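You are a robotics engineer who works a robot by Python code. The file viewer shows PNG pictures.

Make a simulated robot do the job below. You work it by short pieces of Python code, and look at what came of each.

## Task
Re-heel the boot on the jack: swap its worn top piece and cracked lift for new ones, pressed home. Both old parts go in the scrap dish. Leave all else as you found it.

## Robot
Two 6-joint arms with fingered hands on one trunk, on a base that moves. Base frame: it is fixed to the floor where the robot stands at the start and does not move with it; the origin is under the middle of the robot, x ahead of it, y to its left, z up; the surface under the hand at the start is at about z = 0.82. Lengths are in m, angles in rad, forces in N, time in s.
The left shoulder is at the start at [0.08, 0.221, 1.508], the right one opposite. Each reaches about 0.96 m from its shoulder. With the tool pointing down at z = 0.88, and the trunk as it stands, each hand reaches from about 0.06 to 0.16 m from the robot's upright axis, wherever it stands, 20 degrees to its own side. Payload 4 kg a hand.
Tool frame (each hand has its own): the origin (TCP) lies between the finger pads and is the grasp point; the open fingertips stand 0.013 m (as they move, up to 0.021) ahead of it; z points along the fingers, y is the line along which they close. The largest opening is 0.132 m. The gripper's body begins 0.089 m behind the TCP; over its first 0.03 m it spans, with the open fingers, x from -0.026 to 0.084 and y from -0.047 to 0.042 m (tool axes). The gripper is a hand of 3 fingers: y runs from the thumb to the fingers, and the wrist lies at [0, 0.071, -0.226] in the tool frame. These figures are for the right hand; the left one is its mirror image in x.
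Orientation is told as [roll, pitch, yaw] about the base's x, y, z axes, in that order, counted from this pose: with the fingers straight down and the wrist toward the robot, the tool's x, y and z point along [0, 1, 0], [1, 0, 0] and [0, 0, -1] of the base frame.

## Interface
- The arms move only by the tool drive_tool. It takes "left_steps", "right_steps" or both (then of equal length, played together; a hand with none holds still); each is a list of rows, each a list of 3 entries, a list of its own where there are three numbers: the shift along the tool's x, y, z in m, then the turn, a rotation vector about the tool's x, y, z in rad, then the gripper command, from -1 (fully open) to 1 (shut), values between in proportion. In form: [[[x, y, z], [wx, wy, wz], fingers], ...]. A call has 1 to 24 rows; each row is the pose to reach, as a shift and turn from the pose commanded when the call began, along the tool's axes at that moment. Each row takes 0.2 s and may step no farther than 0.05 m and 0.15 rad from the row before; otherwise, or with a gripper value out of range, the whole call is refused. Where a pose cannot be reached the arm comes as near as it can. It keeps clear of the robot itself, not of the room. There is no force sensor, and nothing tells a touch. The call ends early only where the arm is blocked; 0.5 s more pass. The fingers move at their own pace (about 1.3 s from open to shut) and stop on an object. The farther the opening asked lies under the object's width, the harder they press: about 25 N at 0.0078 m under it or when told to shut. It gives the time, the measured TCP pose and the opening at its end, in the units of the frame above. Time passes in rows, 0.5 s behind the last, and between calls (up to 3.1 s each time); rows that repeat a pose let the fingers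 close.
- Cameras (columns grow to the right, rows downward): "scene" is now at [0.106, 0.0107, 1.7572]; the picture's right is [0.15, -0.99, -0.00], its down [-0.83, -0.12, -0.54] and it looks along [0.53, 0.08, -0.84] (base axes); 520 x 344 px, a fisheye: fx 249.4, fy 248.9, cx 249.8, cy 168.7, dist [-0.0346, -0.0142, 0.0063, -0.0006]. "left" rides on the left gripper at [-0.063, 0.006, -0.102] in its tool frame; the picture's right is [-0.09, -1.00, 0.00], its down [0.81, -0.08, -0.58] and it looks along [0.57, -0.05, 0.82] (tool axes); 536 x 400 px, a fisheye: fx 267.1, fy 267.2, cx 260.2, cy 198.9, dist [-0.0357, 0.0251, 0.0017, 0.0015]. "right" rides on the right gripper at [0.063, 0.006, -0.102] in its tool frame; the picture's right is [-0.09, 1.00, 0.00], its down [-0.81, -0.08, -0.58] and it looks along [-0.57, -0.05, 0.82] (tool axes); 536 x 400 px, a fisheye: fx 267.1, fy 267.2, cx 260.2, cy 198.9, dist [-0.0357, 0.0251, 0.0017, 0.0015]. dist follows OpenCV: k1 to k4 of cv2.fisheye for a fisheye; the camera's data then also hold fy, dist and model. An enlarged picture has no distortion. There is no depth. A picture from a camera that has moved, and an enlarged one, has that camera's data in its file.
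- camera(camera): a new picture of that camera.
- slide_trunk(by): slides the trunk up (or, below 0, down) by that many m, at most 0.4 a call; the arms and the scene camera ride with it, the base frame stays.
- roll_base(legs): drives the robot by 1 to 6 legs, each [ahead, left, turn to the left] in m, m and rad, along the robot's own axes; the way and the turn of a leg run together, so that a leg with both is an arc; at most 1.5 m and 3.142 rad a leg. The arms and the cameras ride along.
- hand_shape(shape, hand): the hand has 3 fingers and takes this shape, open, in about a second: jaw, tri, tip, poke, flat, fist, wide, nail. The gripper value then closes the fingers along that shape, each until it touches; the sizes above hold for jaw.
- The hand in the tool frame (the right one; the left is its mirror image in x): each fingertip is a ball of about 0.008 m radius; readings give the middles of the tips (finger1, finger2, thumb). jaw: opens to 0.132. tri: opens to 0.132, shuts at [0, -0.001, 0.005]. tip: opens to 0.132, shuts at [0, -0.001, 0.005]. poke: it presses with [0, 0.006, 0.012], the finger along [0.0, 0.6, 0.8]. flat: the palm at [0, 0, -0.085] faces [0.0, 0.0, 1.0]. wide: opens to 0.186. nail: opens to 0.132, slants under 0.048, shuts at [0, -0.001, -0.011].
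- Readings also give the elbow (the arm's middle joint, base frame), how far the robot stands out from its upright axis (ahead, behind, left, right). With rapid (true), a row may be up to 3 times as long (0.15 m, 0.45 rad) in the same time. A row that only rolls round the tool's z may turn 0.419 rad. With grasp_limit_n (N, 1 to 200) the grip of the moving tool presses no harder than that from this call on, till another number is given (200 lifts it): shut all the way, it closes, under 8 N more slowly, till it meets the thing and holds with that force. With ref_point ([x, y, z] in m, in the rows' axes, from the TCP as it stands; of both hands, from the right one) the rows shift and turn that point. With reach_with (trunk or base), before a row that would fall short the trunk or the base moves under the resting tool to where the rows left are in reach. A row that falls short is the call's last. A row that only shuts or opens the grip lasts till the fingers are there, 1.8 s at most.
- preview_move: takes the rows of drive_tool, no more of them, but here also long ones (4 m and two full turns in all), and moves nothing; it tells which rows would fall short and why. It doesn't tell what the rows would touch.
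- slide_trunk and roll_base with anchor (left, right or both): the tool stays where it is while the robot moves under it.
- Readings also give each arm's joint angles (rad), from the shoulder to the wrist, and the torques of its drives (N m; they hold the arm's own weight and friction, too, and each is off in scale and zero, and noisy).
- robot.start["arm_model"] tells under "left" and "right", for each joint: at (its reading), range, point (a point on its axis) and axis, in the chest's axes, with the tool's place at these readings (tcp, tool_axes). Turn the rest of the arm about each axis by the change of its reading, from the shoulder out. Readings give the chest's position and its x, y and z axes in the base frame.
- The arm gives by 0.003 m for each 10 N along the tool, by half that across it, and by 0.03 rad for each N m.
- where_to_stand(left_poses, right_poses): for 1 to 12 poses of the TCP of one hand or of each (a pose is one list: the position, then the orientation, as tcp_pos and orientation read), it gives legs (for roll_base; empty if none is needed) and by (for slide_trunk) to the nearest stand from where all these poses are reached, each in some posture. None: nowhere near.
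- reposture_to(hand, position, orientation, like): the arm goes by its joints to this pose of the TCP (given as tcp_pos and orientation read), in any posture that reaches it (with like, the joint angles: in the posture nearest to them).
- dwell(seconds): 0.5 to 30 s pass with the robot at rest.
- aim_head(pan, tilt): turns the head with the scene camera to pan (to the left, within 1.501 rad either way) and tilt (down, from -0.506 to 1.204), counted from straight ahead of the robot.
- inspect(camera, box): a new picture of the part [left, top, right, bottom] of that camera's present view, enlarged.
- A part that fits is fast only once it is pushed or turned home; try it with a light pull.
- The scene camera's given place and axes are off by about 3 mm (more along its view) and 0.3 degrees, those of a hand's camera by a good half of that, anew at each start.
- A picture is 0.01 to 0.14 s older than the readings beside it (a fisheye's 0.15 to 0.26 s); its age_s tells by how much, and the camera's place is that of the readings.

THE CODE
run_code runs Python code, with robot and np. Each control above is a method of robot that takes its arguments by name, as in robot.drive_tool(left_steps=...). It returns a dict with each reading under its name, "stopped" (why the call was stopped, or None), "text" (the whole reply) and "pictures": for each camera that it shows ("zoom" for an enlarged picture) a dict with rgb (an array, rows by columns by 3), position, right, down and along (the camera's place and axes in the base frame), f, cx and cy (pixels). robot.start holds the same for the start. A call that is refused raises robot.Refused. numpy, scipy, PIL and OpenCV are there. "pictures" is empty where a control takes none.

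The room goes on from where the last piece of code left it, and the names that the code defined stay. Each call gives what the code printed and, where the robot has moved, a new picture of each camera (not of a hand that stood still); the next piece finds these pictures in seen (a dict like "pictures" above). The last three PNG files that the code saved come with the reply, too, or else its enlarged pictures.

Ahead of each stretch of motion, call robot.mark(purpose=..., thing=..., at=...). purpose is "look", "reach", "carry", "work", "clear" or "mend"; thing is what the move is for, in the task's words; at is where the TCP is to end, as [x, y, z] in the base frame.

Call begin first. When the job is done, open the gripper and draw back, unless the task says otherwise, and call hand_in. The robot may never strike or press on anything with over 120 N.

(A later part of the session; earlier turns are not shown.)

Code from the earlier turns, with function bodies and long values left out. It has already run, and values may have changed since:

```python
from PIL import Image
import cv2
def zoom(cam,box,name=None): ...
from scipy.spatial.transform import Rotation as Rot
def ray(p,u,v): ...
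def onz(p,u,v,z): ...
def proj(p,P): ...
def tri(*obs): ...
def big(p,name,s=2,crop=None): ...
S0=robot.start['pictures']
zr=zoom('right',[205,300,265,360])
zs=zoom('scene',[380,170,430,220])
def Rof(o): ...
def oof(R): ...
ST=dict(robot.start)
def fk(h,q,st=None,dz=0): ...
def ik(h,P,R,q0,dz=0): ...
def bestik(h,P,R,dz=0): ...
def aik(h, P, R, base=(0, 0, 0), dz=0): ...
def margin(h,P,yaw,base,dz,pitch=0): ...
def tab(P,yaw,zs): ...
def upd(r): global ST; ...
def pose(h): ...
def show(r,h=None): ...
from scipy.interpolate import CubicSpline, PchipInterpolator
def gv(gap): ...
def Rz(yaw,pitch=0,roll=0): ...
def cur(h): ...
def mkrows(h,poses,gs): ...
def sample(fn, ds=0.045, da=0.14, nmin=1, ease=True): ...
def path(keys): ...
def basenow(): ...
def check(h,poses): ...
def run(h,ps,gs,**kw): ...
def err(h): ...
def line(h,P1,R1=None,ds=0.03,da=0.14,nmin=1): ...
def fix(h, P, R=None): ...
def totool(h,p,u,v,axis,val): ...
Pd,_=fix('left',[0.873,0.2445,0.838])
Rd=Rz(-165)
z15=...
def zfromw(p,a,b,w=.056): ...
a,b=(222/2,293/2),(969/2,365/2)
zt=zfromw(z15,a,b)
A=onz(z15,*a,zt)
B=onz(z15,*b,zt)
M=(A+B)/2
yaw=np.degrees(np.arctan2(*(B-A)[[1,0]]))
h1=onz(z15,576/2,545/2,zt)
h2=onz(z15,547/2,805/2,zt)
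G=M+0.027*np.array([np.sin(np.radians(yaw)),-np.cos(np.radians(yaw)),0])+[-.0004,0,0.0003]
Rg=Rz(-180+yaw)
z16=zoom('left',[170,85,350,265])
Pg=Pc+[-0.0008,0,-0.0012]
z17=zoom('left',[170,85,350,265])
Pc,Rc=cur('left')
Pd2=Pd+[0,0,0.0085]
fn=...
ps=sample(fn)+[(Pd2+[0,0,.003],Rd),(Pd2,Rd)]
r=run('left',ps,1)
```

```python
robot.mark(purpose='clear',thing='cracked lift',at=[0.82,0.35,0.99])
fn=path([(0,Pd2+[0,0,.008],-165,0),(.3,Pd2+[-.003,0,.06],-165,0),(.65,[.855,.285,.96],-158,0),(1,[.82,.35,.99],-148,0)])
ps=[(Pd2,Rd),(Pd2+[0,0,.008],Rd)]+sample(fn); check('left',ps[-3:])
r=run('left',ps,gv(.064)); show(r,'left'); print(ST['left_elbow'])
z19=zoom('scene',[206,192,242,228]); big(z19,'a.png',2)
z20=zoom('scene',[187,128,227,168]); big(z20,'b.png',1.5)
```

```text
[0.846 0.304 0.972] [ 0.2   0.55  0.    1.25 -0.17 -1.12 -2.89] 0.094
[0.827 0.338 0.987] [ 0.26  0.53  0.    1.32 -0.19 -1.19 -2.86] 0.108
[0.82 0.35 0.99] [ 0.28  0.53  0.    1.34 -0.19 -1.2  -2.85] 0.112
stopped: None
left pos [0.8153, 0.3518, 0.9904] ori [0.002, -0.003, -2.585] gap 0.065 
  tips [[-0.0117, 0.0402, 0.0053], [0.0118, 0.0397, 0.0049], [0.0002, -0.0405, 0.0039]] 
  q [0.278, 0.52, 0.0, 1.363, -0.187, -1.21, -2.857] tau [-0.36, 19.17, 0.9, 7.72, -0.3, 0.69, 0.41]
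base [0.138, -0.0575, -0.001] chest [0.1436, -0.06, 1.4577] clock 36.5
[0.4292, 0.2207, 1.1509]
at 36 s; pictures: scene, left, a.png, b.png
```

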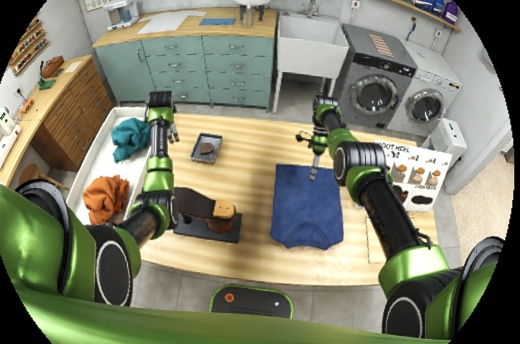

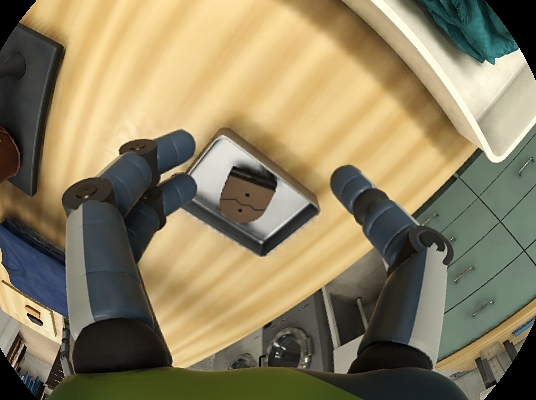

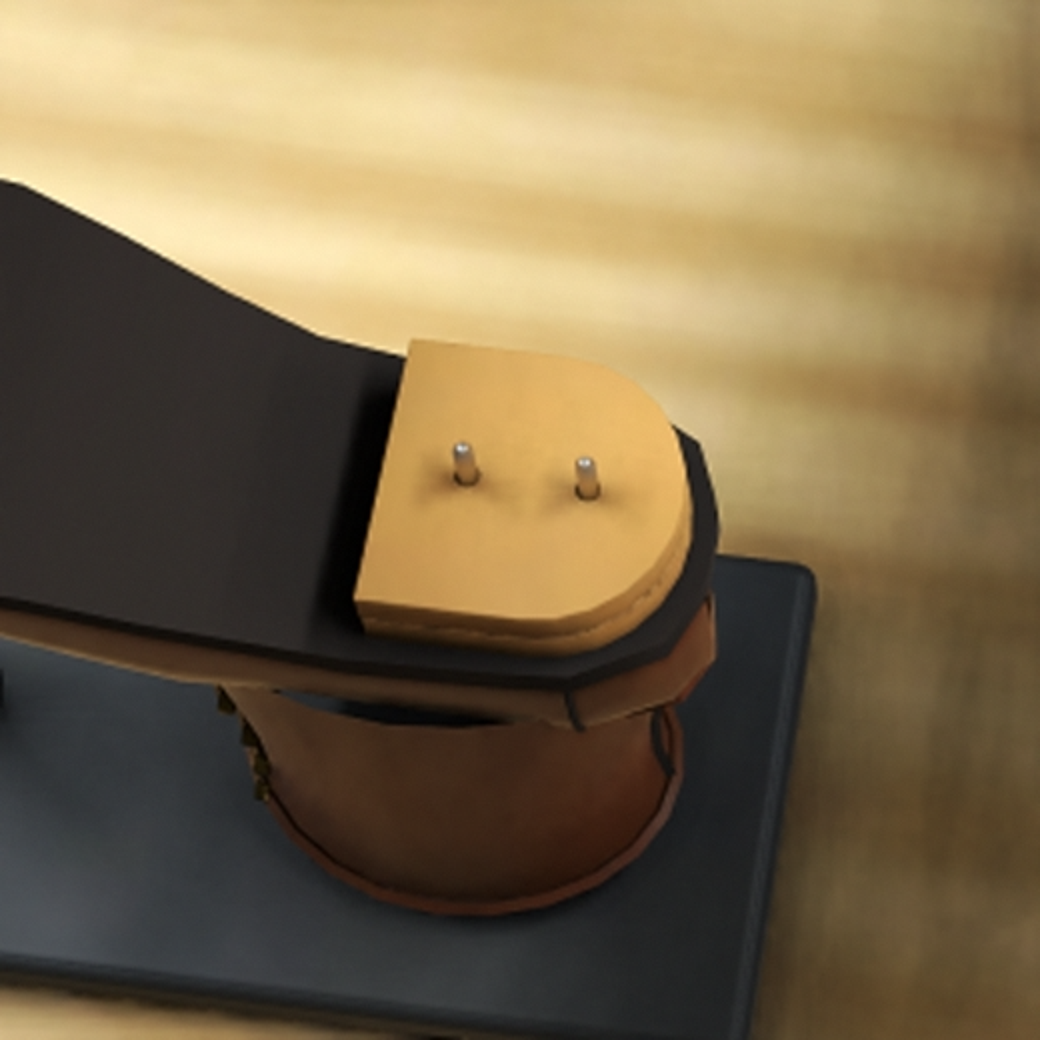

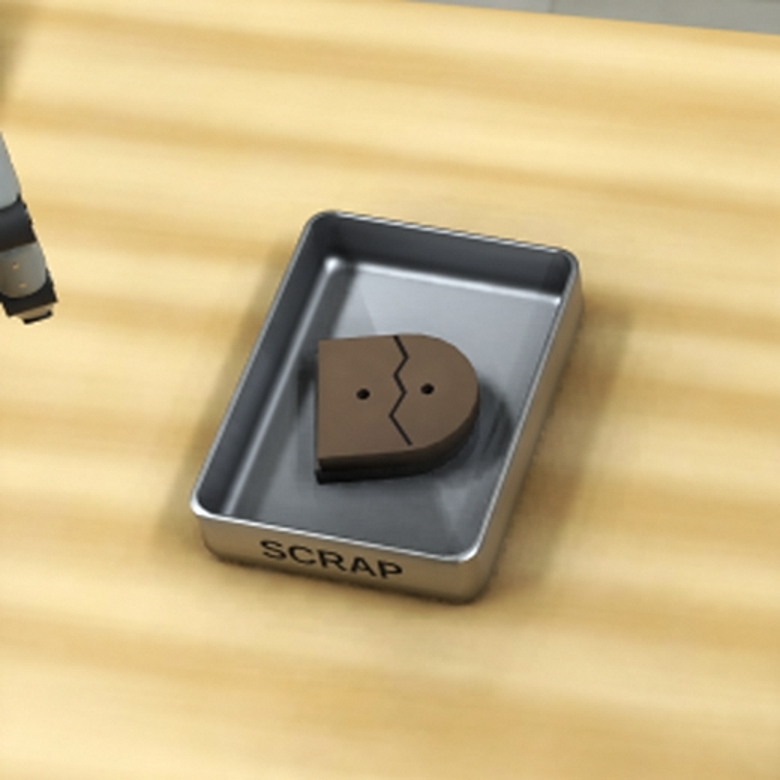

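```python
sc=robot.camera(camera='scene')['pictures']['scene']
zc=zoom('scene',[340,130,460,280]); big(zc,'a.png',2)
print('card bottom right',onz(zs,935/2,478/2,.82))
print('card top right',tri((S0['scene'],447,139),(sc,450,153)))
print('card bottom left',onz(S0['right'],286,272,.82))
print('card top left',tri((S0['scene'],377,124),(sc,381,141)))
b,dz=basenow()
for d in (0,.02,.04,.06):
  print(d,[(n,aik('right',P,Rz(y),b,dz+d)[0].round(2)) for n,P,y in (('lift',[.565,-.555,.84],175.4),('top',[.573,-.644,.84],19),('heel',[.534,.076,1.05],-88.5))])
Pc,Rc=cur('right')
fn=path([(0,Pc,0,0),(.2,[.765,-.225,.955],-37,-.3),(.45,[.67,-.28,.965],-83,-.33),(.72,[.585,-.41,.945],-133,-.12),(1,[.565,-.555,.895],-184.6,0)])
ps=sample(fn,da=.149); print(len(ps)); check('right',ps)
gs=list(np.linspace(-1,gv(.082),len(ps)+1)[1:])
print(robot.preview_move(right_steps=mkrows('right',ps,gs)[:24])['text'])
```

```text
card bottom right [ 0.6888 -0.838   0.82  ]
card top right (array([ 0.9298, -0.9359,  0.9988]), [0.0069, 0.0069])
card bottom left [ 0.6826 -0.4165  0.82  ]
card top left (array([ 0.7251, -0.3634,  1.1869]), [0.0118, 0.0118])
0 [('lift', array([ 0.78,  0.  ,  0.  ,  1.64,  0.48, -1.12,  2.35])), ('top', array([ 0.68,  0.47,  0.  ,  1.  , -0.6 , -1.84, -1.07])), ('heel', array([-0.74,  0.25,  0.  ,  1.97,  0.51, -1.7 ,  2.48]))]
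0.02 [('lift', array([ 0.78,  0.01,  0.  ,  1.57,  0.49, -1.07,  2.32])), ('top', array([ 0.68,  0.48,  0.  ,  0.91, -0.59, -1.78, -1.03])), ('heel', array([-0.74,  0.22,  0.  ,  1.94,  0.51, -1.65,  2.46]))]
0.04 [('lift', array([ 0.78,  0.01,  0.  ,  1.51,  0.51, -1.01,  2.29])), ('top', array([ 0.68,  0.51,  0.  ,  0.81, -0.58, -1.71, -0.98])), ('heel', array([-0.74,  0.2 ,  0.  ,  1.9 ,  0.51, -1.6 ,  2.43]))]
0.06 [('lift', array([ 0.78,  0.02,  0.  ,  1.44,  0.53, -0.96,  2.25])), ('top', array([ 0.68,  0.55,  0.  ,  0.67, -0.58, -1.63, -0.93])), ('heel', array([-0.74,  0.18,  0.  ,  1.87,  0.51, -1.55,  2.4 ]))]
24
[ 0.802 -0.209  0.938] [-0.1   0.86  0.    0.61  0.12 -2.12  0.2 ] 0.014
[ 0.796 -0.211  0.942] [-0.09  0.72  0.    0.89  0.21 -2.16  0.34] 0.041
[ 0.789 -0.214  0.947] [-0.08  0.61  0.    1.09  0.28 -2.16  0.47] 0.069
[ 0.78  -0.218  0.951] [-0.06  0.53  0.    1.25  0.36 -2.13  0.61] 0.095
[ 0.769 -0.223  0.954] [-0.03  0.46  0.    1.37  0.44 -2.09  0.74] 0.118
[ 0.757 -0.229  0.957] [-0.01  0.4   0.    1.47  0.51 -2.06  0.87] 0.138
[ 0.741 -0.236  0.959] [ 0.02  0.33  0.    1.57  0.58 -2.02  1.  ] 0.16
[ 0.723 -0.245  0.961] [ 0.05  0.26  0.    1.67  0.63 -1.97  1.12] 0.183
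[ 0.704 -0.256  0.963] [ 0.09  0.19  0.    1.77  0.68 -1.92  1.22] 0.206
[ 0.685 -0.268  0.965] [ 0.14  0.12  0.    1.85  0.72 -1.87  1.32] 0.228
[ 0.669 -0.281  0.965] [ 0.18  0.05  0.    1.92  0.75 -1.81  1.4 ] 0.246
[ 0.652 -0.297  0.964] [ 0.24  0.    0.    1.97  0.77 -1.76  1.49] 0.259
[ 0.636 -0.317  0.962] [ 0.3  -0.04  0.    2.    0.79 -1.73  1.57] 0.269
[ 0.62  -0.339  0.958] [ 0.37 -0.06  0.    2.02  0.79 -1.71  1.65] 0.274
[ 0.605 -0.362  0.955] [ 0.44 -0.08  0.    2.03  0.79 -1.7   1.73] 0.276
[ 0.594 -0.385  0.95 ] [ 0.5  -0.08  0.    2.02  0.77 -1.68  1.81] 0.276
[ 0.586 -0.408  0.945] [ 0.55 -0.08  0.    2.01  0.75 -1.64  1.89] 0.273
[ 0.58 -0.43  0.94] [ 0.6  -0.08  0.    2.    0.72 -1.59  1.97] 0.268
[ 0.576 -0.453  0.934] [ 0.64 -0.07  0.    1.97  0.68 -1.54  2.04] 0.262
[ 0.572 -0.476  0.926] [ 0.68 -0.06  0.    1.95  0.64 -1.49  2.12] 0.254
[ 0.569 -0.499  0.918] [ 0.72 -0.05  0.    1.91  0.59 -1.42  2.21] 0.244
[ 0.566 -0.523  0.909] [ 0.75 -0.03  0.    1.86  0.53 -1.36  2.3 ] 0.232
[ 0.565 -0.547  0.899] [ 0.77 -0.    0.    1.81  0.47 -1.29  2.39] 0.218
[ 0.565 -0.555  0.895] [ 0.78  0.01  0.    1.79  0.45 -1.26  2.43] 0.213
right hand would fall short: row 1, 2, 3, 4, 5, 6, 7, 8, 9, 10, 11, 12, 13, 14, 15, 16, 17, 18, 19, 20, 21, 22, 23, 24 (row 1: joint 5 at its end (1 is at the shoulder); short by 0.004 m and 0.07 rad; another posture of the arm reaches the last pose; with reach_with the robot looks for a place from which the rows are in reach)
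right fingertips at the last pose, as now bent (base frame): [[0.486, -0.562, 0.892], [0.488, -0.538, 0.892], [0.636, -0.562, 0.893]]
at 36 s; pictures: scene, a.png
```

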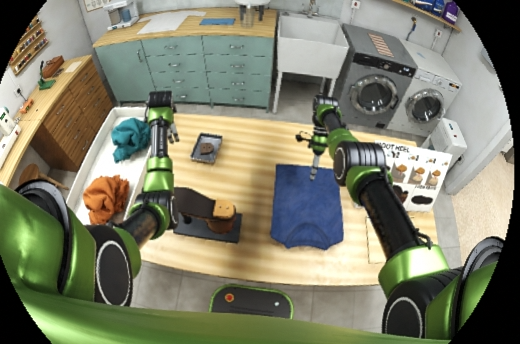

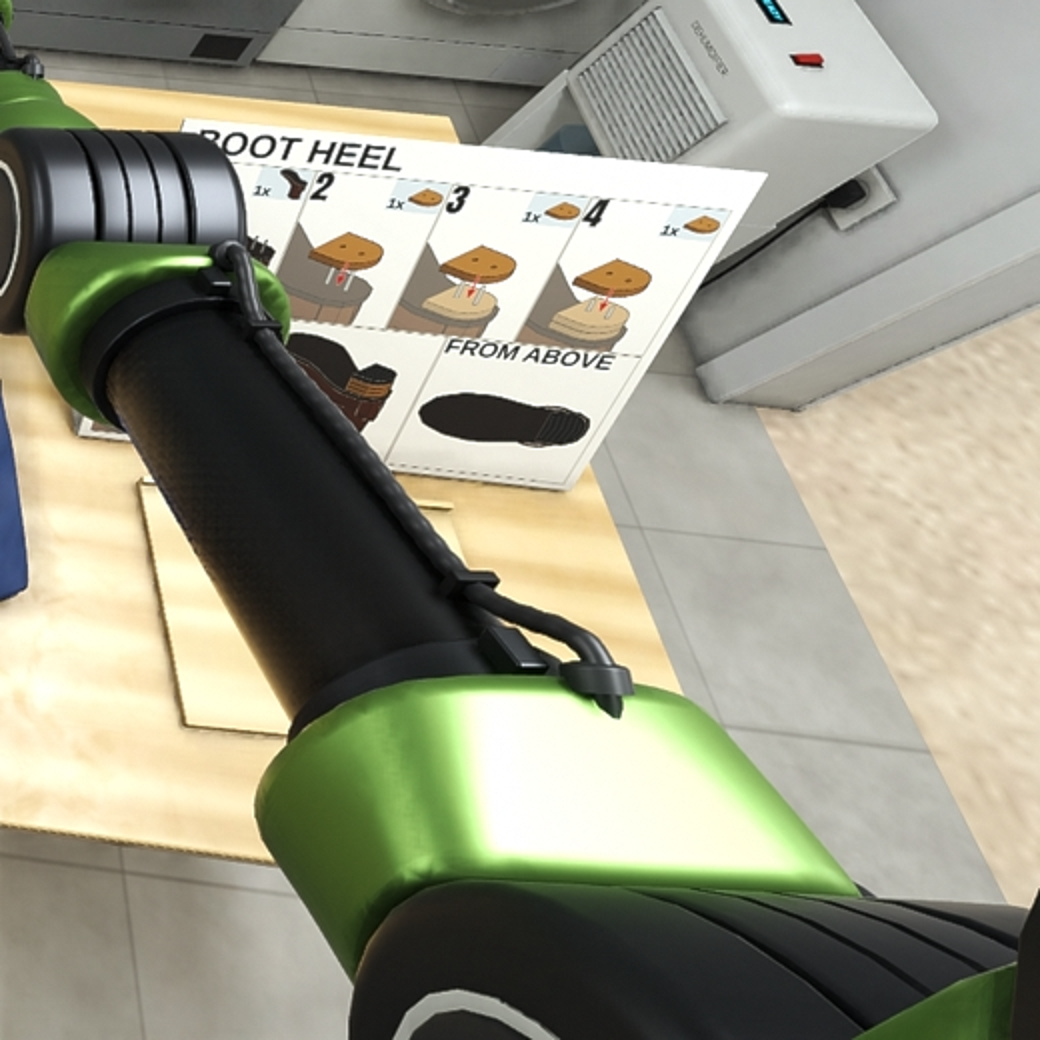

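```python
for (u,v),y in (((183,120),-.4165),((768,173),-.838)):
    o,d=ray(zc,u/2,v/2); print('card top',o+d*(y-o[1])/d[1])
def qof(h,P,R):
    b,dz=basenow(); q,_=aik(h,P,R,b,dz); q,e=ik(h,np.array(P),R,q); return q
def jpath(h,keys):
    # keys: (s,q) or (s,P,R); starts at the commanded pose
    P0,Rc=cur(h); q0=np.array(ST[h+'_joint angles']); S=[0];Q=[q0]
    for k in keys:
        S.append(k[0]); Q.append(np.array(k[1]) if len(k)==2 else qof(h,k[1],k[2]))
    f=PchipInterpolator(S,np.array(Q)); p0,r0,_=fk(h,q0); p1,r1,_=fk(h,Q[-1])
    e0=P0-p0; w0=Rot.from_matrix(Rc@r0.T).as_rotvec()
    e1=np.array(keys[-1][1])-p1; w1=Rot.from_matrix(keys[-1][2]@r1.T).as_rotvec()
    def fn(s):
        p,r,_=fk(h,f(s)); return p+(1-s)*e0+s*e1,Rot.from_rotvec((1-s)*w0+s*w1).as_matrix()@r
    return fn
def extents(h,ps):
    sx=1 if h=='right' else -1
    pts=np.array([[.09*sx,0.006,-.11],[0,.085,-.02],[0,-.085,-.02],[0,0,.013],[0,.071,-.226]])
    b,dz=basenow()
    for P,R in ps:
        W=(P+pts@R.T); q,_=aik(h,P,R,b,dz)
        print(P.round(3),'cam',W[0].round(2),'fing',W[1].round(2),'thumb',W[2].round(2),'q',None if q is None else q.round(2)[[0,1,3,4,5,6]])
fn=jpath('right',[(.2,[-.07,.62,0,1.05,.3,-1.9,.5]),(.66,[.60,-.37,.945],Rz(-125,-.15)),(1,[.565,-.555,.895],Rz(-184.6))])
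ps=sample(fn,da=.149); print(len(ps)); extents('right',ps)
gs=list(np.linspace(-1,gv(.082),len(ps)+1)[1:])
print(robot.preview_move(right_steps=mkrows('right',ps,gs)[:24])['text'])
```

```text
card top [ 0.8271 -0.4165  1.0812]
card top [ 0.8407 -0.838   1.0796]
25
[ 0.817 -0.204  0.932] cam [ 0.82 -0.12  1.04] fing [ 0.9  -0.21  0.96] thumb [ 0.73 -0.2   0.95] q [-0.11  0.97  0.38  0.11 -1.98  0.16]
[ 0.833 -0.2    0.931] cam [ 0.83 -0.11  1.04] fing [ 0.91 -0.21  0.96] thumb [ 0.75 -0.19  0.94] q [-0.1   0.86  0.6   0.16 -1.97  0.24]
[ 0.842 -0.201  0.933] cam [ 0.84 -0.12  1.05] fing [ 0.92 -0.22  0.97] thumb [ 0.76 -0.18  0.93] q [-0.09  0.76  0.79  0.22 -1.94  0.34]
[ 0.842 -0.206  0.936] cam [ 0.84 -0.12  1.05] fing [ 0.91 -0.24  0.98] thumb [ 0.76 -0.18  0.93] q [-0.08  0.67  0.97  0.27 -1.92  0.44]
[ 0.832 -0.214  0.935] cam [ 0.83 -0.14  1.05] fing [ 0.89 -0.25  0.98] thumb [ 0.76 -0.17  0.92] q [-0.06  0.57  1.12  0.33 -1.89  0.56]
[ 0.817 -0.229  0.932] cam [ 0.82 -0.16  1.05] fing [ 0.87 -0.28  0.98] thumb [ 0.75 -0.18  0.92] q [-0.03  0.49  1.25  0.38 -1.87  0.68]
[ 0.798 -0.245  0.93 ] cam [ 0.81 -0.18  1.05] fing [ 0.84 -0.3   0.98] thumb [ 0.74 -0.19  0.92] q [ 0.    0.41  1.36  0.43 -1.85  0.79]
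[ 0.776 -0.262  0.928] cam [ 0.8  -0.2   1.06] fing [ 0.81 -0.33  0.97] thumb [ 0.72 -0.19  0.92] q [ 0.04  0.34  1.47  0.48 -1.83  0.91]
[ 0.753 -0.279  0.928] cam [ 0.79 -0.23  1.06] fing [ 0.78 -0.35  0.97] thumb [ 0.71 -0.2   0.92] q [ 0.08  0.27  1.56  0.52 -1.81  1.02]
[ 0.73  -0.294  0.928] cam [ 0.77 -0.26  1.06] fing [ 0.75 -0.37  0.97] thumb [ 0.7  -0.21  0.93] q [ 0.12  0.2   1.65  0.57 -1.79  1.13]
[ 0.706 -0.307  0.929] cam [ 0.75 -0.28  1.06] fing [ 0.71 -0.39  0.96] thumb [ 0.68 -0.22  0.93] q [ 0.17  0.14  1.73  0.61 -1.77  1.24]
[ 0.682 -0.319  0.931] cam [ 0.74 -0.31  1.06] fing [ 0.68 -0.4   0.96] thumb [ 0.67 -0.23  0.94] q [ 0.21  0.08  1.8   0.64 -1.75  1.34]
[ 0.66  -0.329  0.933] cam [ 0.72 -0.33  1.06] fing [ 0.65 -0.41  0.96] thumb [ 0.66 -0.24  0.95] q [ 0.26  0.03  1.86  0.68 -1.73  1.45]
[ 0.639 -0.339  0.936] cam [ 0.7  -0.35  1.06] fing [ 0.62 -0.42  0.96] thumb [ 0.65 -0.25  0.95] q [ 0.31 -0.01  1.92  0.7  -1.71  1.55]
[ 0.622 -0.348  0.94 ] cam [ 0.68 -0.38  1.07] fing [ 0.59 -0.43  0.96] thumb [ 0.65 -0.27  0.96] q [ 0.35 -0.05  1.97  0.73 -1.68  1.66]
[ 0.609 -0.357  0.942] cam [ 0.67 -0.4   1.06] fing [ 0.57 -0.43  0.96] thumb [ 0.64 -0.28  0.97] q [ 0.4  -0.08  2.    0.75 -1.66  1.76]
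[ 0.601 -0.37   0.944] cam [ 0.65 -0.43  1.06] fing [ 0.55 -0.44  0.96] thumb [ 0.65 -0.3   0.97] q [ 0.45 -0.09  2.01  0.75 -1.62  1.86]
[ 0.597 -0.386  0.944] cam [ 0.64 -0.45  1.06] fing [ 0.54 -0.45  0.96] thumb [ 0.65 -0.32  0.97] q [ 0.49 -0.09  2.01  0.75 -1.59  1.95]
[ 0.593 -0.404  0.943] cam [ 0.63 -0.48  1.06] fing [ 0.53 -0.46  0.95] thumb [ 0.66 -0.35  0.97] q [ 0.54 -0.09  2.    0.73 -1.55  2.04]
[ 0.59  -0.425  0.94 ] cam [ 0.62 -0.51  1.05] fing [ 0.51 -0.47  0.95] thumb [ 0.66 -0.38  0.97] q [ 0.58 -0.08  1.99  0.7  -1.5   2.12]
[ 0.586 -0.448  0.935] cam [ 0.61 -0.54  1.04] fing [ 0.51 -0.48  0.95] thumb [ 0.66 -0.42  0.96] q [ 0.63 -0.07  1.97  0.66 -1.45  2.2 ]
[ 0.581 -0.475  0.927] cam [ 0.59 -0.57  1.03] fing [ 0.5  -0.5   0.94] thumb [ 0.66 -0.46  0.95] q [ 0.67 -0.06  1.94  0.61 -1.4   2.27]
[ 0.576 -0.506  0.915] cam [ 0.57 -0.6   1.02] fing [ 0.49 -0.52  0.93] thumb [ 0.66 -0.5   0.94] q [ 0.72 -0.04  1.89  0.55 -1.34  2.34]
[ 0.568 -0.542  0.901] cam [ 0.56 -0.63  1.01] fing [ 0.48 -0.54  0.92] thumb [ 0.65 -0.54  0.92] q [ 0.76 -0.01  1.82  0.48 -1.28  2.41]
[ 0.565 -0.555  0.895] cam [ 0.55 -0.64  1.01] fing [ 0.48 -0.55  0.92] thumb [ 0.65 -0.56  0.92] q [ 0.78  0.01  1.79  0.45 -1.26  2.43]
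every row is in reach
right fingertips at the last pose, as now bent (base frame): [[0.49, -0.552, 0.896], [0.491, -0.528, 0.897], [0.639, -0.545, 0.9]]
at 36 s; pictures: scene
```

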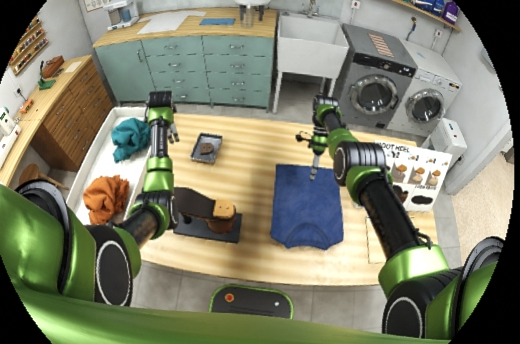

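```python
fn=jpath('right',[(.2,[-.11,.62,0,1.05,.3,-1.93,.5]),(.6,[.63,-.285,.95],Rz(-100,-.18)),(1,[.563,-.553,.895],Rz(-180))])
ps=sample(fn,da=.149); print(len(ps)); extents('right',ps[6:20:2])
gs=list(np.interp(np.arange(len(ps)),[0,10,99],[-1,gv(.082),gv(.082)]))
t=robot.preview_move(right_steps=mkrows('right',ps,gs)[:24])['text']; print(t)
if len(ps)<=24 and 'every row is in reach' in t:
    robot.mark(purpose='reach',thing='new lift',at=[.563,-.553,.895])
    r=run('right',ps,gs); show(r,'right'); err('right')
    z21=zoom('right',[190,60,340,210]); big(z21,'a.png',2)
```

```text
24
[ 0.765 -0.207  0.932] cam [ 0.79 -0.15  1.06] fing [ 0.81 -0.27  0.97] thumb [ 0.7  -0.15  0.93] q [-0.06  0.34  1.47  0.49 -1.88  0.9 ]
[ 0.713 -0.229  0.935] cam [ 0.75 -0.19  1.07] fing [ 0.74 -0.3   0.97] thumb [ 0.67 -0.15  0.94] q [ 0.01  0.19  1.69  0.6  -1.84  1.15]
[ 0.666 -0.251  0.942] cam [ 0.72 -0.24  1.07] fing [ 0.68 -0.33  0.97] thumb [ 0.65 -0.17  0.95] q [ 0.09  0.06  1.85  0.69 -1.8   1.4 ]
[ 0.635 -0.274  0.948] cam [ 0.7  -0.29  1.07] fing [ 0.62 -0.36  0.97] thumb [ 0.64 -0.19  0.97] q [ 0.17 -0.01  1.95  0.74 -1.75  1.62]
[ 0.629 -0.311  0.949] cam [ 0.7  -0.35  1.07] fing [ 0.6  -0.39  0.96] thumb [ 0.66 -0.23  0.97] q [ 0.27 -0.01  1.96  0.74 -1.69  1.81]
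[ 0.626 -0.355  0.947] cam [ 0.68 -0.42  1.06] fing [ 0.57 -0.42  0.96] thumb [ 0.68 -0.29  0.97] q [ 0.38 -0.01  1.95  0.72 -1.61  1.98]
[ 0.619 -0.409  0.941] cam [ 0.66 -0.49  1.05] fing [ 0.55 -0.46  0.95] thumb [ 0.69 -0.36  0.97] q [ 0.5  -0.01  1.93  0.68 -1.52  2.12]
every row is in reach
right fingertips at the last pose, as now bent (base frame): [[0.485, -0.566, 0.892], [0.485, -0.542, 0.892], [0.634, -0.554, 0.893]]
stopped: None
right pos [0.5591, -0.555, 0.8957] ori [-0.003, 0.001, -3.141] gap 0.0823 
  tips [[0.0124, 0.0487, 0.0055], [-0.012, 0.0484, 0.0051], [0.0002, -0.0499, 0.0051]] 
  q [0.799, 0.009, 0.0, 1.785, 0.504, -1.299, 2.33] tau [-0.15, 11.32, -0.86, 9.81, 0.2, 0.36, 0.28]
base [0.138, -0.0575, -0.001] chest [0.1416, -0.0612, 1.4571] clock 42.3
right measured-commanded [-3.9 -2.   0.7] mm [ 0.003  -0.001   0.0006]
at 42 s; pictures: scene, right, a.png
```

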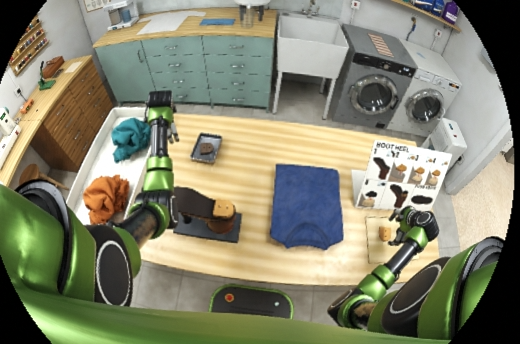

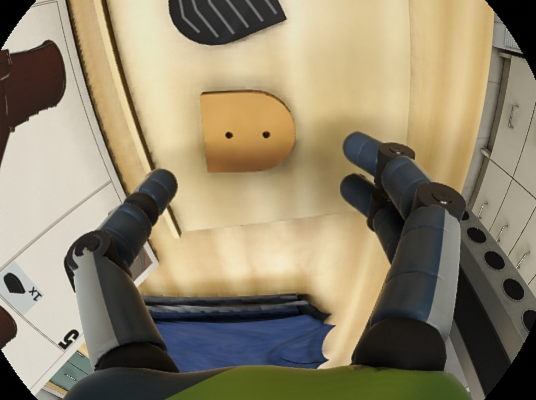

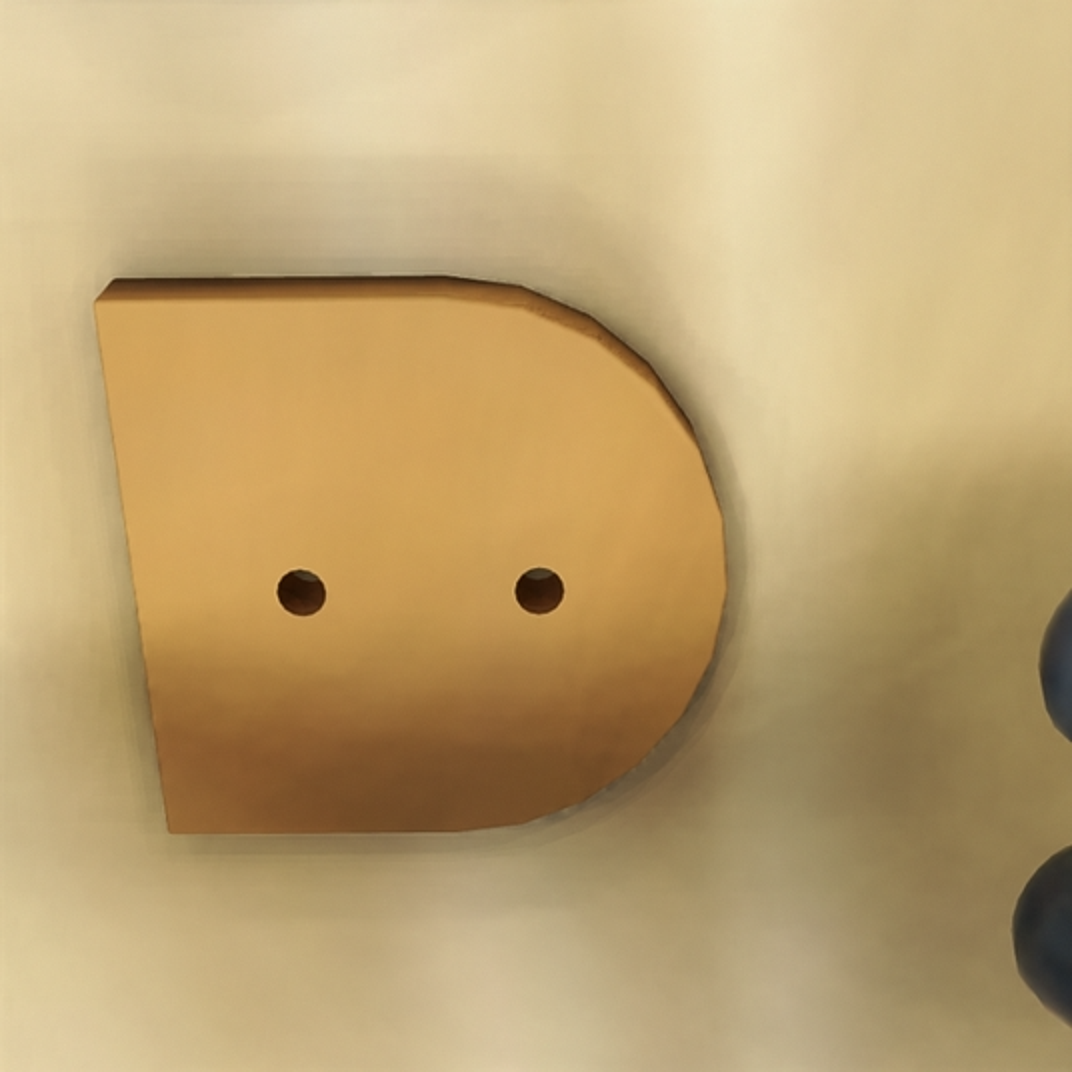

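```python
for a,b in [((689,484),(95,300)),((668,276),(169,833)),((557,386),(301.5,592)),((386,387),(539.5,591))]:
    print(tri((zr,a[0]/2,a[1]/2),(z21,b[0]/2,b[1]/2)))
for w in (.055,.056):
    a,b=(95/2,300/2),(169/2,833/2); zt=zfromw(z21,a,b,w); A=onz(z21,*a,zt);B=onz(z21,*b,zt); M=(A+B)/2
    h1=onz(z21,301.5/2,592/2,zt);h2=onz(z21,539.5/2,591/2,zt); ap=onz(z21,726/2,590/2,zt)
    print(w,zt,M,h1,h2,'sp',np.linalg.norm(h1-h2),'L',np.linalg.norm(ap-M),'h1',np.linalg.norm(h1-M),np.degrees(np.arctan2(*(h1-h2)[[1,0]])),np.degrees(np.arctan2(*(B-A)[[1,0]]))-90)
    o,d=ray(z21,113/2,279/2); t=(A[:2]-o[:2])@d[:2]/(d[:2]@d[:2]); print('bottom',o+t*d)
zc2=zoom('scene',[350,135,455,215]); big(zc2,'a.png',2)
zt2=zoom('right',[160,0,300,60]); big(zt2,'b.png',1.5)
```

```text
(array([ 0.5935, -0.5857,  0.8356]), [0.001, 0.001])
(array([ 0.5981, -0.53  ,  0.8358]), [0.001, 0.001])
(array([ 0.5789, -0.5564,  0.8359]), [0.0011, 0.0011])
(array([ 0.5551, -0.5543,  0.8358]), [0.0009, 0.0009])
0.055 0.8385486770705325 [ 0.5961 -0.5591  0.8385] [ 0.5796 -0.5576  0.8385] [ 0.5559 -0.5556  0.8385] sp 0.02372727374090878 L 0.058851000123485514 h1 0.016554442170325583 -4.907254032245705 -4.821508881168981
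bottom [ 0.5937 -0.5865  0.8301]
0.056 0.8356659257445421 [ 0.5968 -0.558   0.8357] [ 0.58   -0.5565  0.8357] [ 0.556  -0.5545  0.8357] sp 0.024158678718016257 L 0.05992101830754877 h1 0.016855432027967736 -4.907254032245658 -4.821508881168981
bottom [ 0.5945 -0.5859  0.8271]
at 42 s; pictures: a.png, b.png
```

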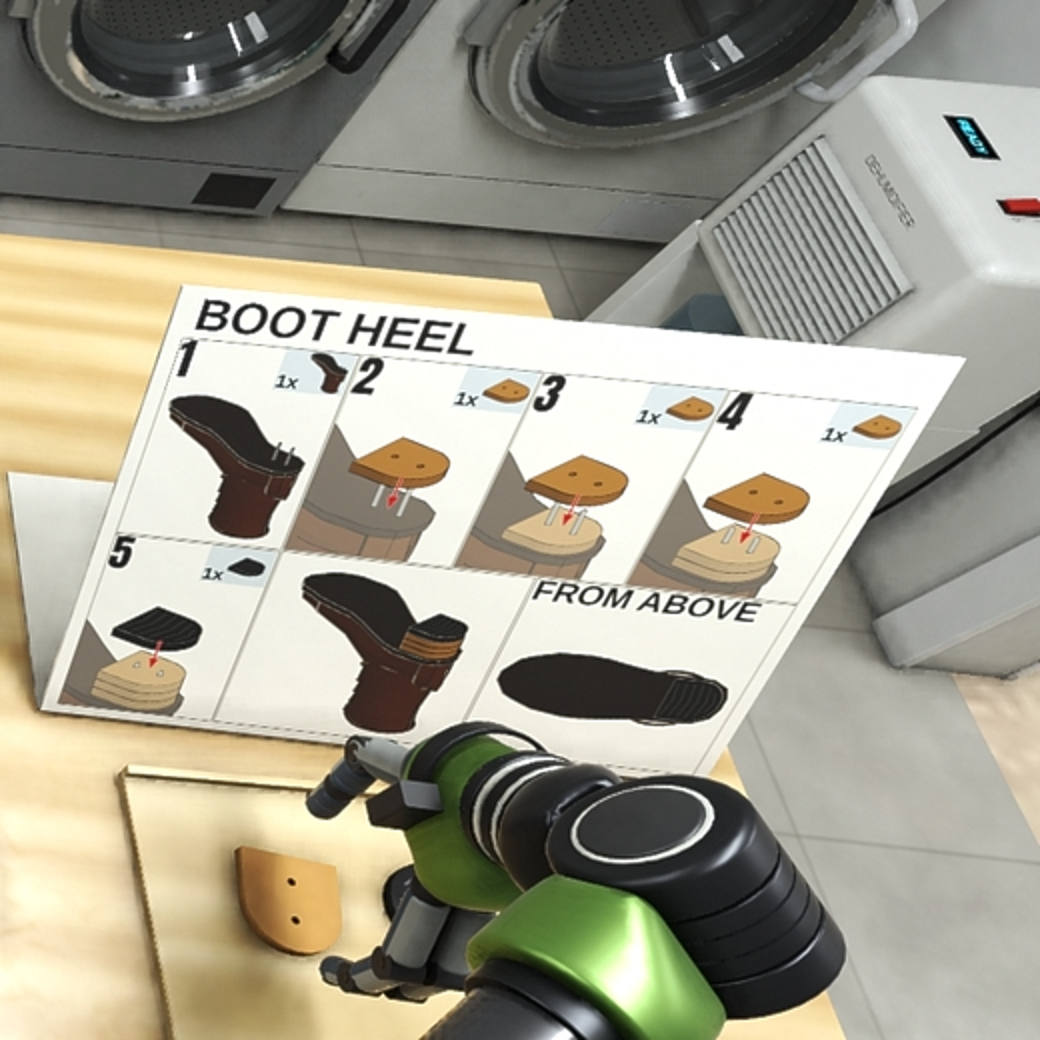

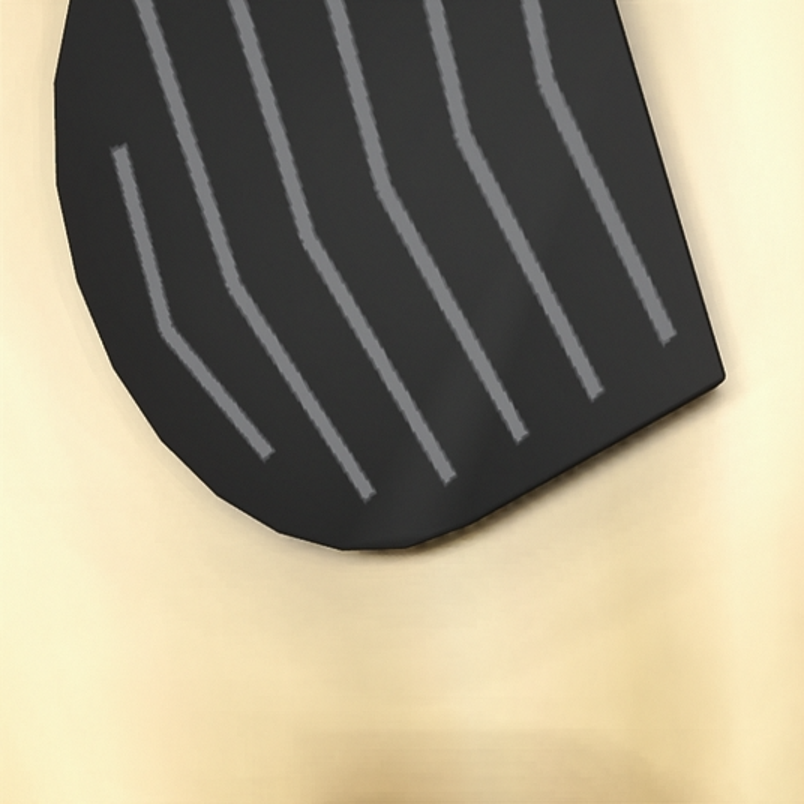

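```python
G=np.array([0.5673,-0.5555,0.8398])
robot.mark(purpose='reach',thing='new lift',at=list(map(float,G)))
Pg,Rg=fix('right',G,Rz(-184.87)); Pc,Rc=cur('right')
ps=[(np.r_[Pc[:2]*.5+Pg[:2]*.5,.88],Rz(-182.5)),(np.r_[Pg[:2],.861],Rg),(np.r_[Pg[:2],.847],Rg),(Pg+[0,0,.002],Rg),(Pg,Rg)]
r=run('right',ps,[gv(x) for x in (.079,.075,.072,.07,.07)]); show(r,'right'); err('right')
z22=zoom('right',[160,90,360,290]); big(z22,'a.png',2)
```

```text
stopped: None
right pos [0.567, -0.5555, 0.8436] ori [0.004, -0.003, 3.056] gap 0.0695 
  tips [[0.0128, 0.0437, 0.0055], [-0.0115, 0.0437, 0.0054], [0.0, -0.0439, 0.0038]] 
  q [0.768, 0.007, 0.0, 1.635, 0.466, -1.112, 2.365] tau [-0.1, 10.65, -0.9, 7.76, 0.06, 0.32, 0.16]
base [0.138, -0.0575, -0.001] chest [0.1413, -0.0607, 1.4571] clock 43.7
right measured-commanded [-4.2 -2.   4.5] mm [-0.0008  0.0021  0.    ]
at 44 s; pictures: scene, right, a.png
```

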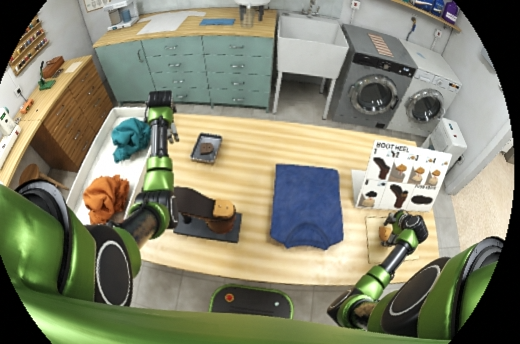

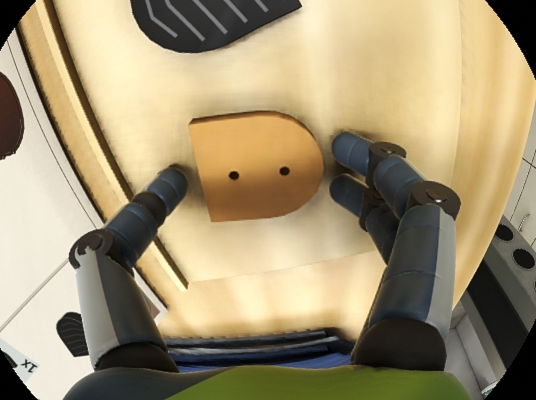

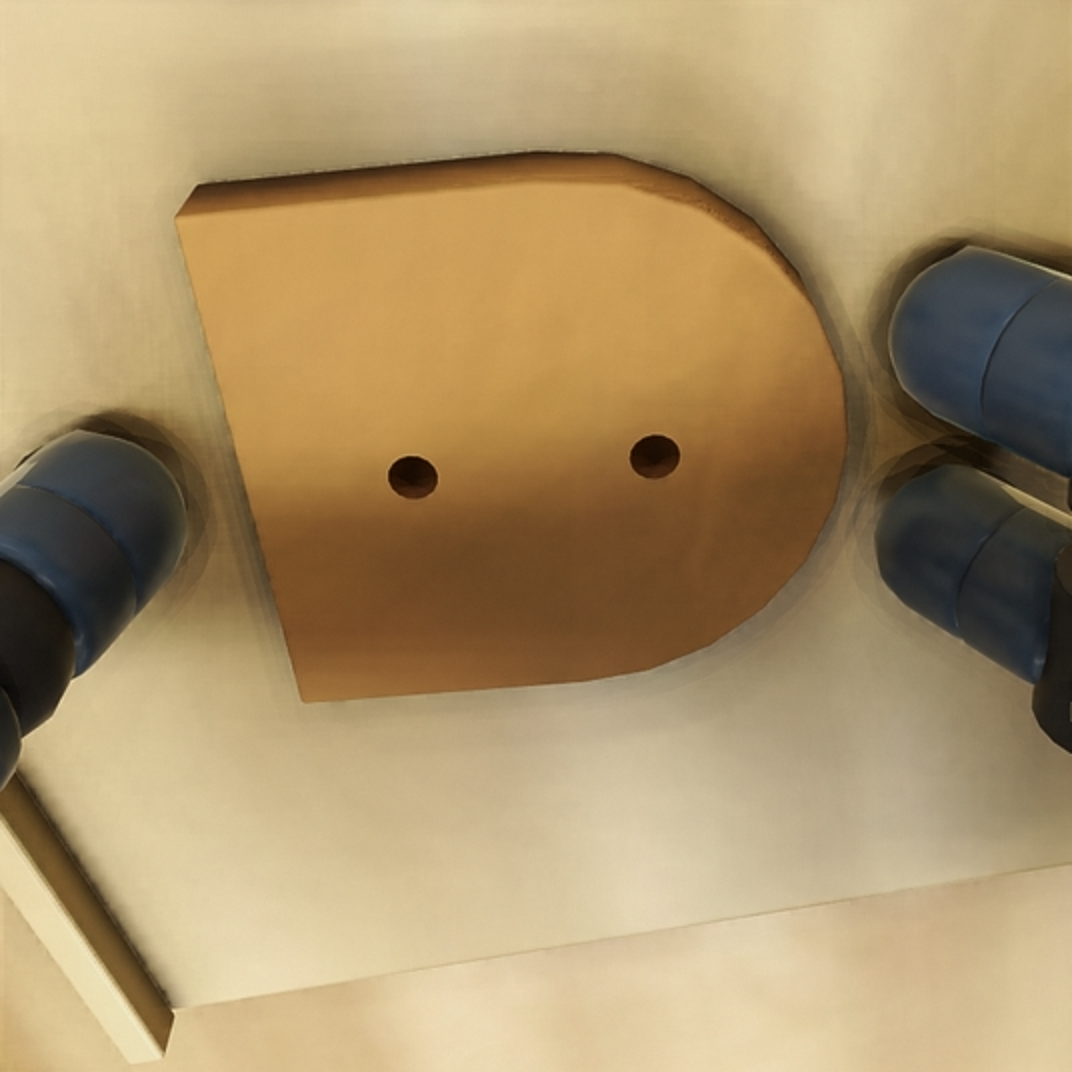

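```python
a,b=(175/2,217/2),(303/2,702/2); zt=zfromw(z22,a,b); A=onz(z22,*a,zt);B=onz(z22,*b,zt); M=(A+B)/2
h1=onz(z22,413/2,477/2,zt);h2=onz(z22,655/2,456.5/2,zt); ap=onz(z22,847/2,440/2,zt)
P,R=pose('right'); T=lambda X:(R.T@(X-P)*1000).round(1)
print(zt,'A',T(A),'B',T(B),'h',T(h1),T(h2),'apex',T(ap),np.linalg.norm(h1-h2))
o,d=ray(z22,197/2,185/2); t=(A[:2]-o[:2])@d[:2]/(d[:2]@d[:2]); print('bottom',o+t*d)
im=cv2.resize(z22['rgb'],None,fx=2,fy=2,interpolation=cv2.INTER_CUBIC)
def sph(im,p,X,rad,s=2,col=(255,0,0)):
    d=X-p['position']; D=np.linalg.norm(d); d/=D; e1=np.cross(d,[1,0,0]); e1/=np.linalg.norm(e1); e2=np.cross(d,e1)
    for a in np.linspace(0,6.283,60):
        uv=proj(p,X+rad*(np.cos(a)*e1+np.sin(a)*e2)); cv2.circle(im,(int(uv[0]*s),int(uv[1]*s)),1,col,-1)
for t in ST['right_fingertips']: sph(im,z22,P+R@np.array(t),.008)
Image.fromarray(im).save('a.png')
zf=zoom('right',[140,150,210,220]); big(zf,'b.png',1.5)
zf=zoom('scene',[380,212,420,252]); big(zf,'c.png',1.5)
```

```text
0.835487515227125 A [ 27.  -30.6   8.1] B [-29.  -30.3   7.9] h [ -1.1 -13.5   8.1] [-1.1 10.7  8.1] apex [-1.  29.7  8.2] 0.024288379156127256
bottom [ 0.5952 -0.5851  0.8264]
at 44 s; pictures: a.png, b.png, c.png
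```

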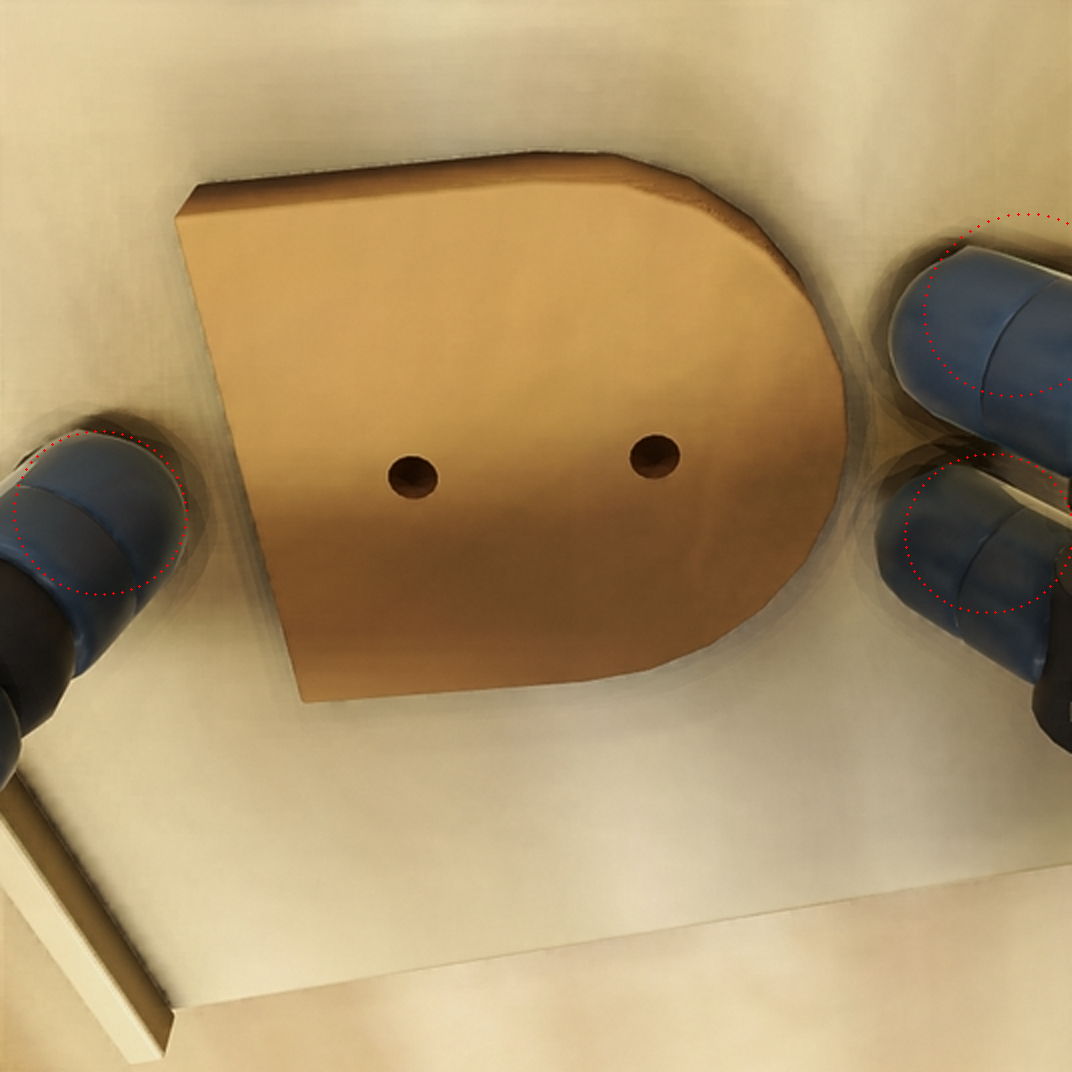

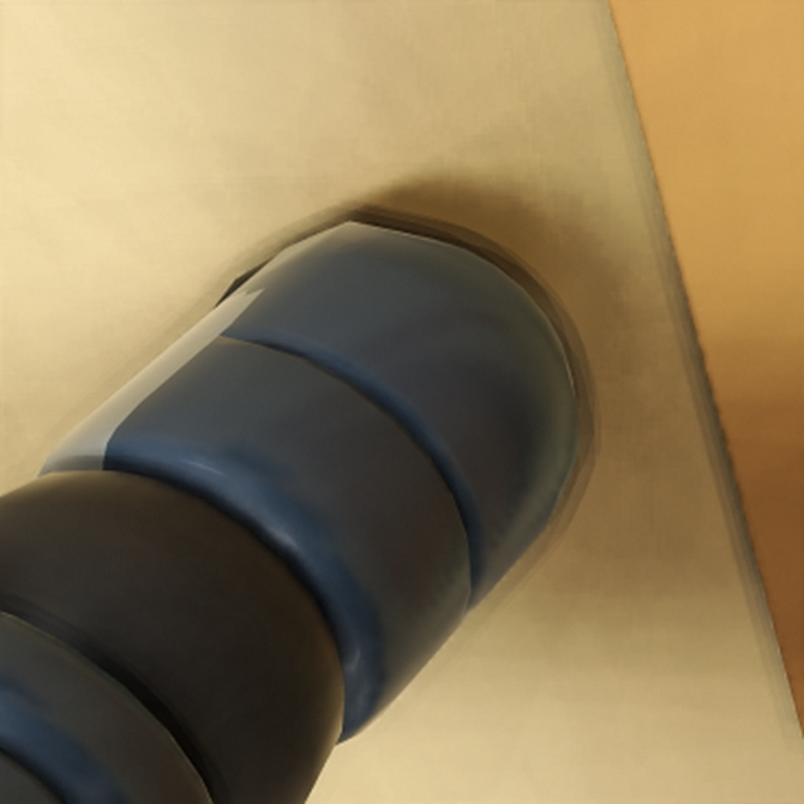

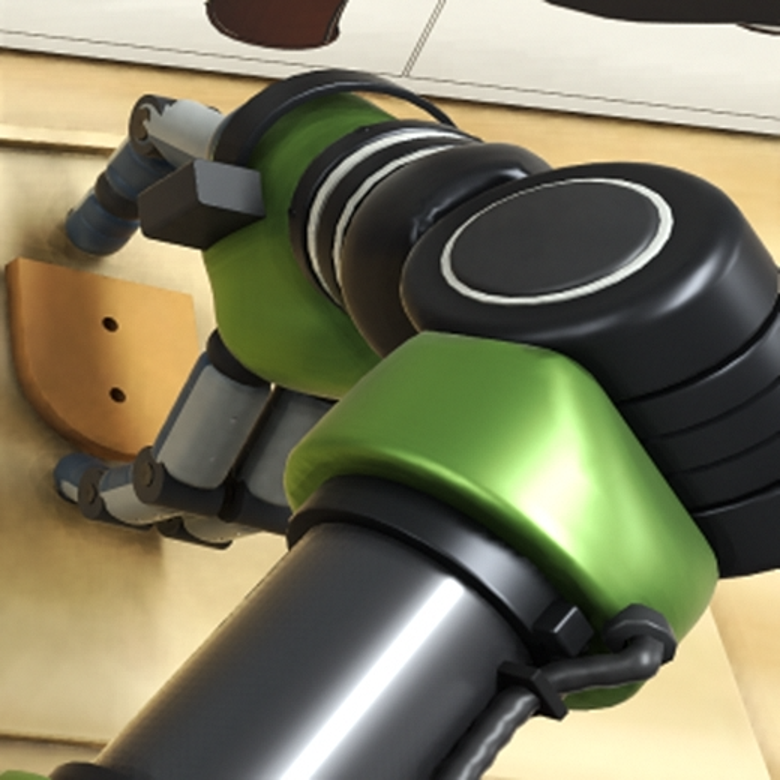

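```python
Pc,Rc=cur('right'); Pg=Pc+[0,0,.0025]
r=run('right',[(Pg,Rc),(Pg,Rc)],[gv(.066),1],grasp_limit_n=15); show(r,'right'); err('right')
z23=zoom('right',[160,90,360,290]); big(z23,'a.png',2)
```

```text
stopped: None
right pos [0.5682, -0.5553, 0.8435] ori [0.003, -0.001, 3.056] gap 0.0536 
  tips [[0.0122, 0.0364, 0.0048], [-0.0118, 0.0341, 0.004], [-0.0007, -0.0335, 0.0027]] 
  q [0.77, 0.007, 0.0, 1.641, 0.469, -1.114, 2.363] tau [0.63, 10.71, -1.17, 9.3, 0.17, 0.38, 0.18]
base [0.138, -0.0575, -0.001] chest [0.1414, -0.0609, 1.4571] clock 44.7
right measured-commanded [-3.  -1.8  1.9] mm [0. 0. 0.]
at 45 s; pictures: scene, right, a.png
```

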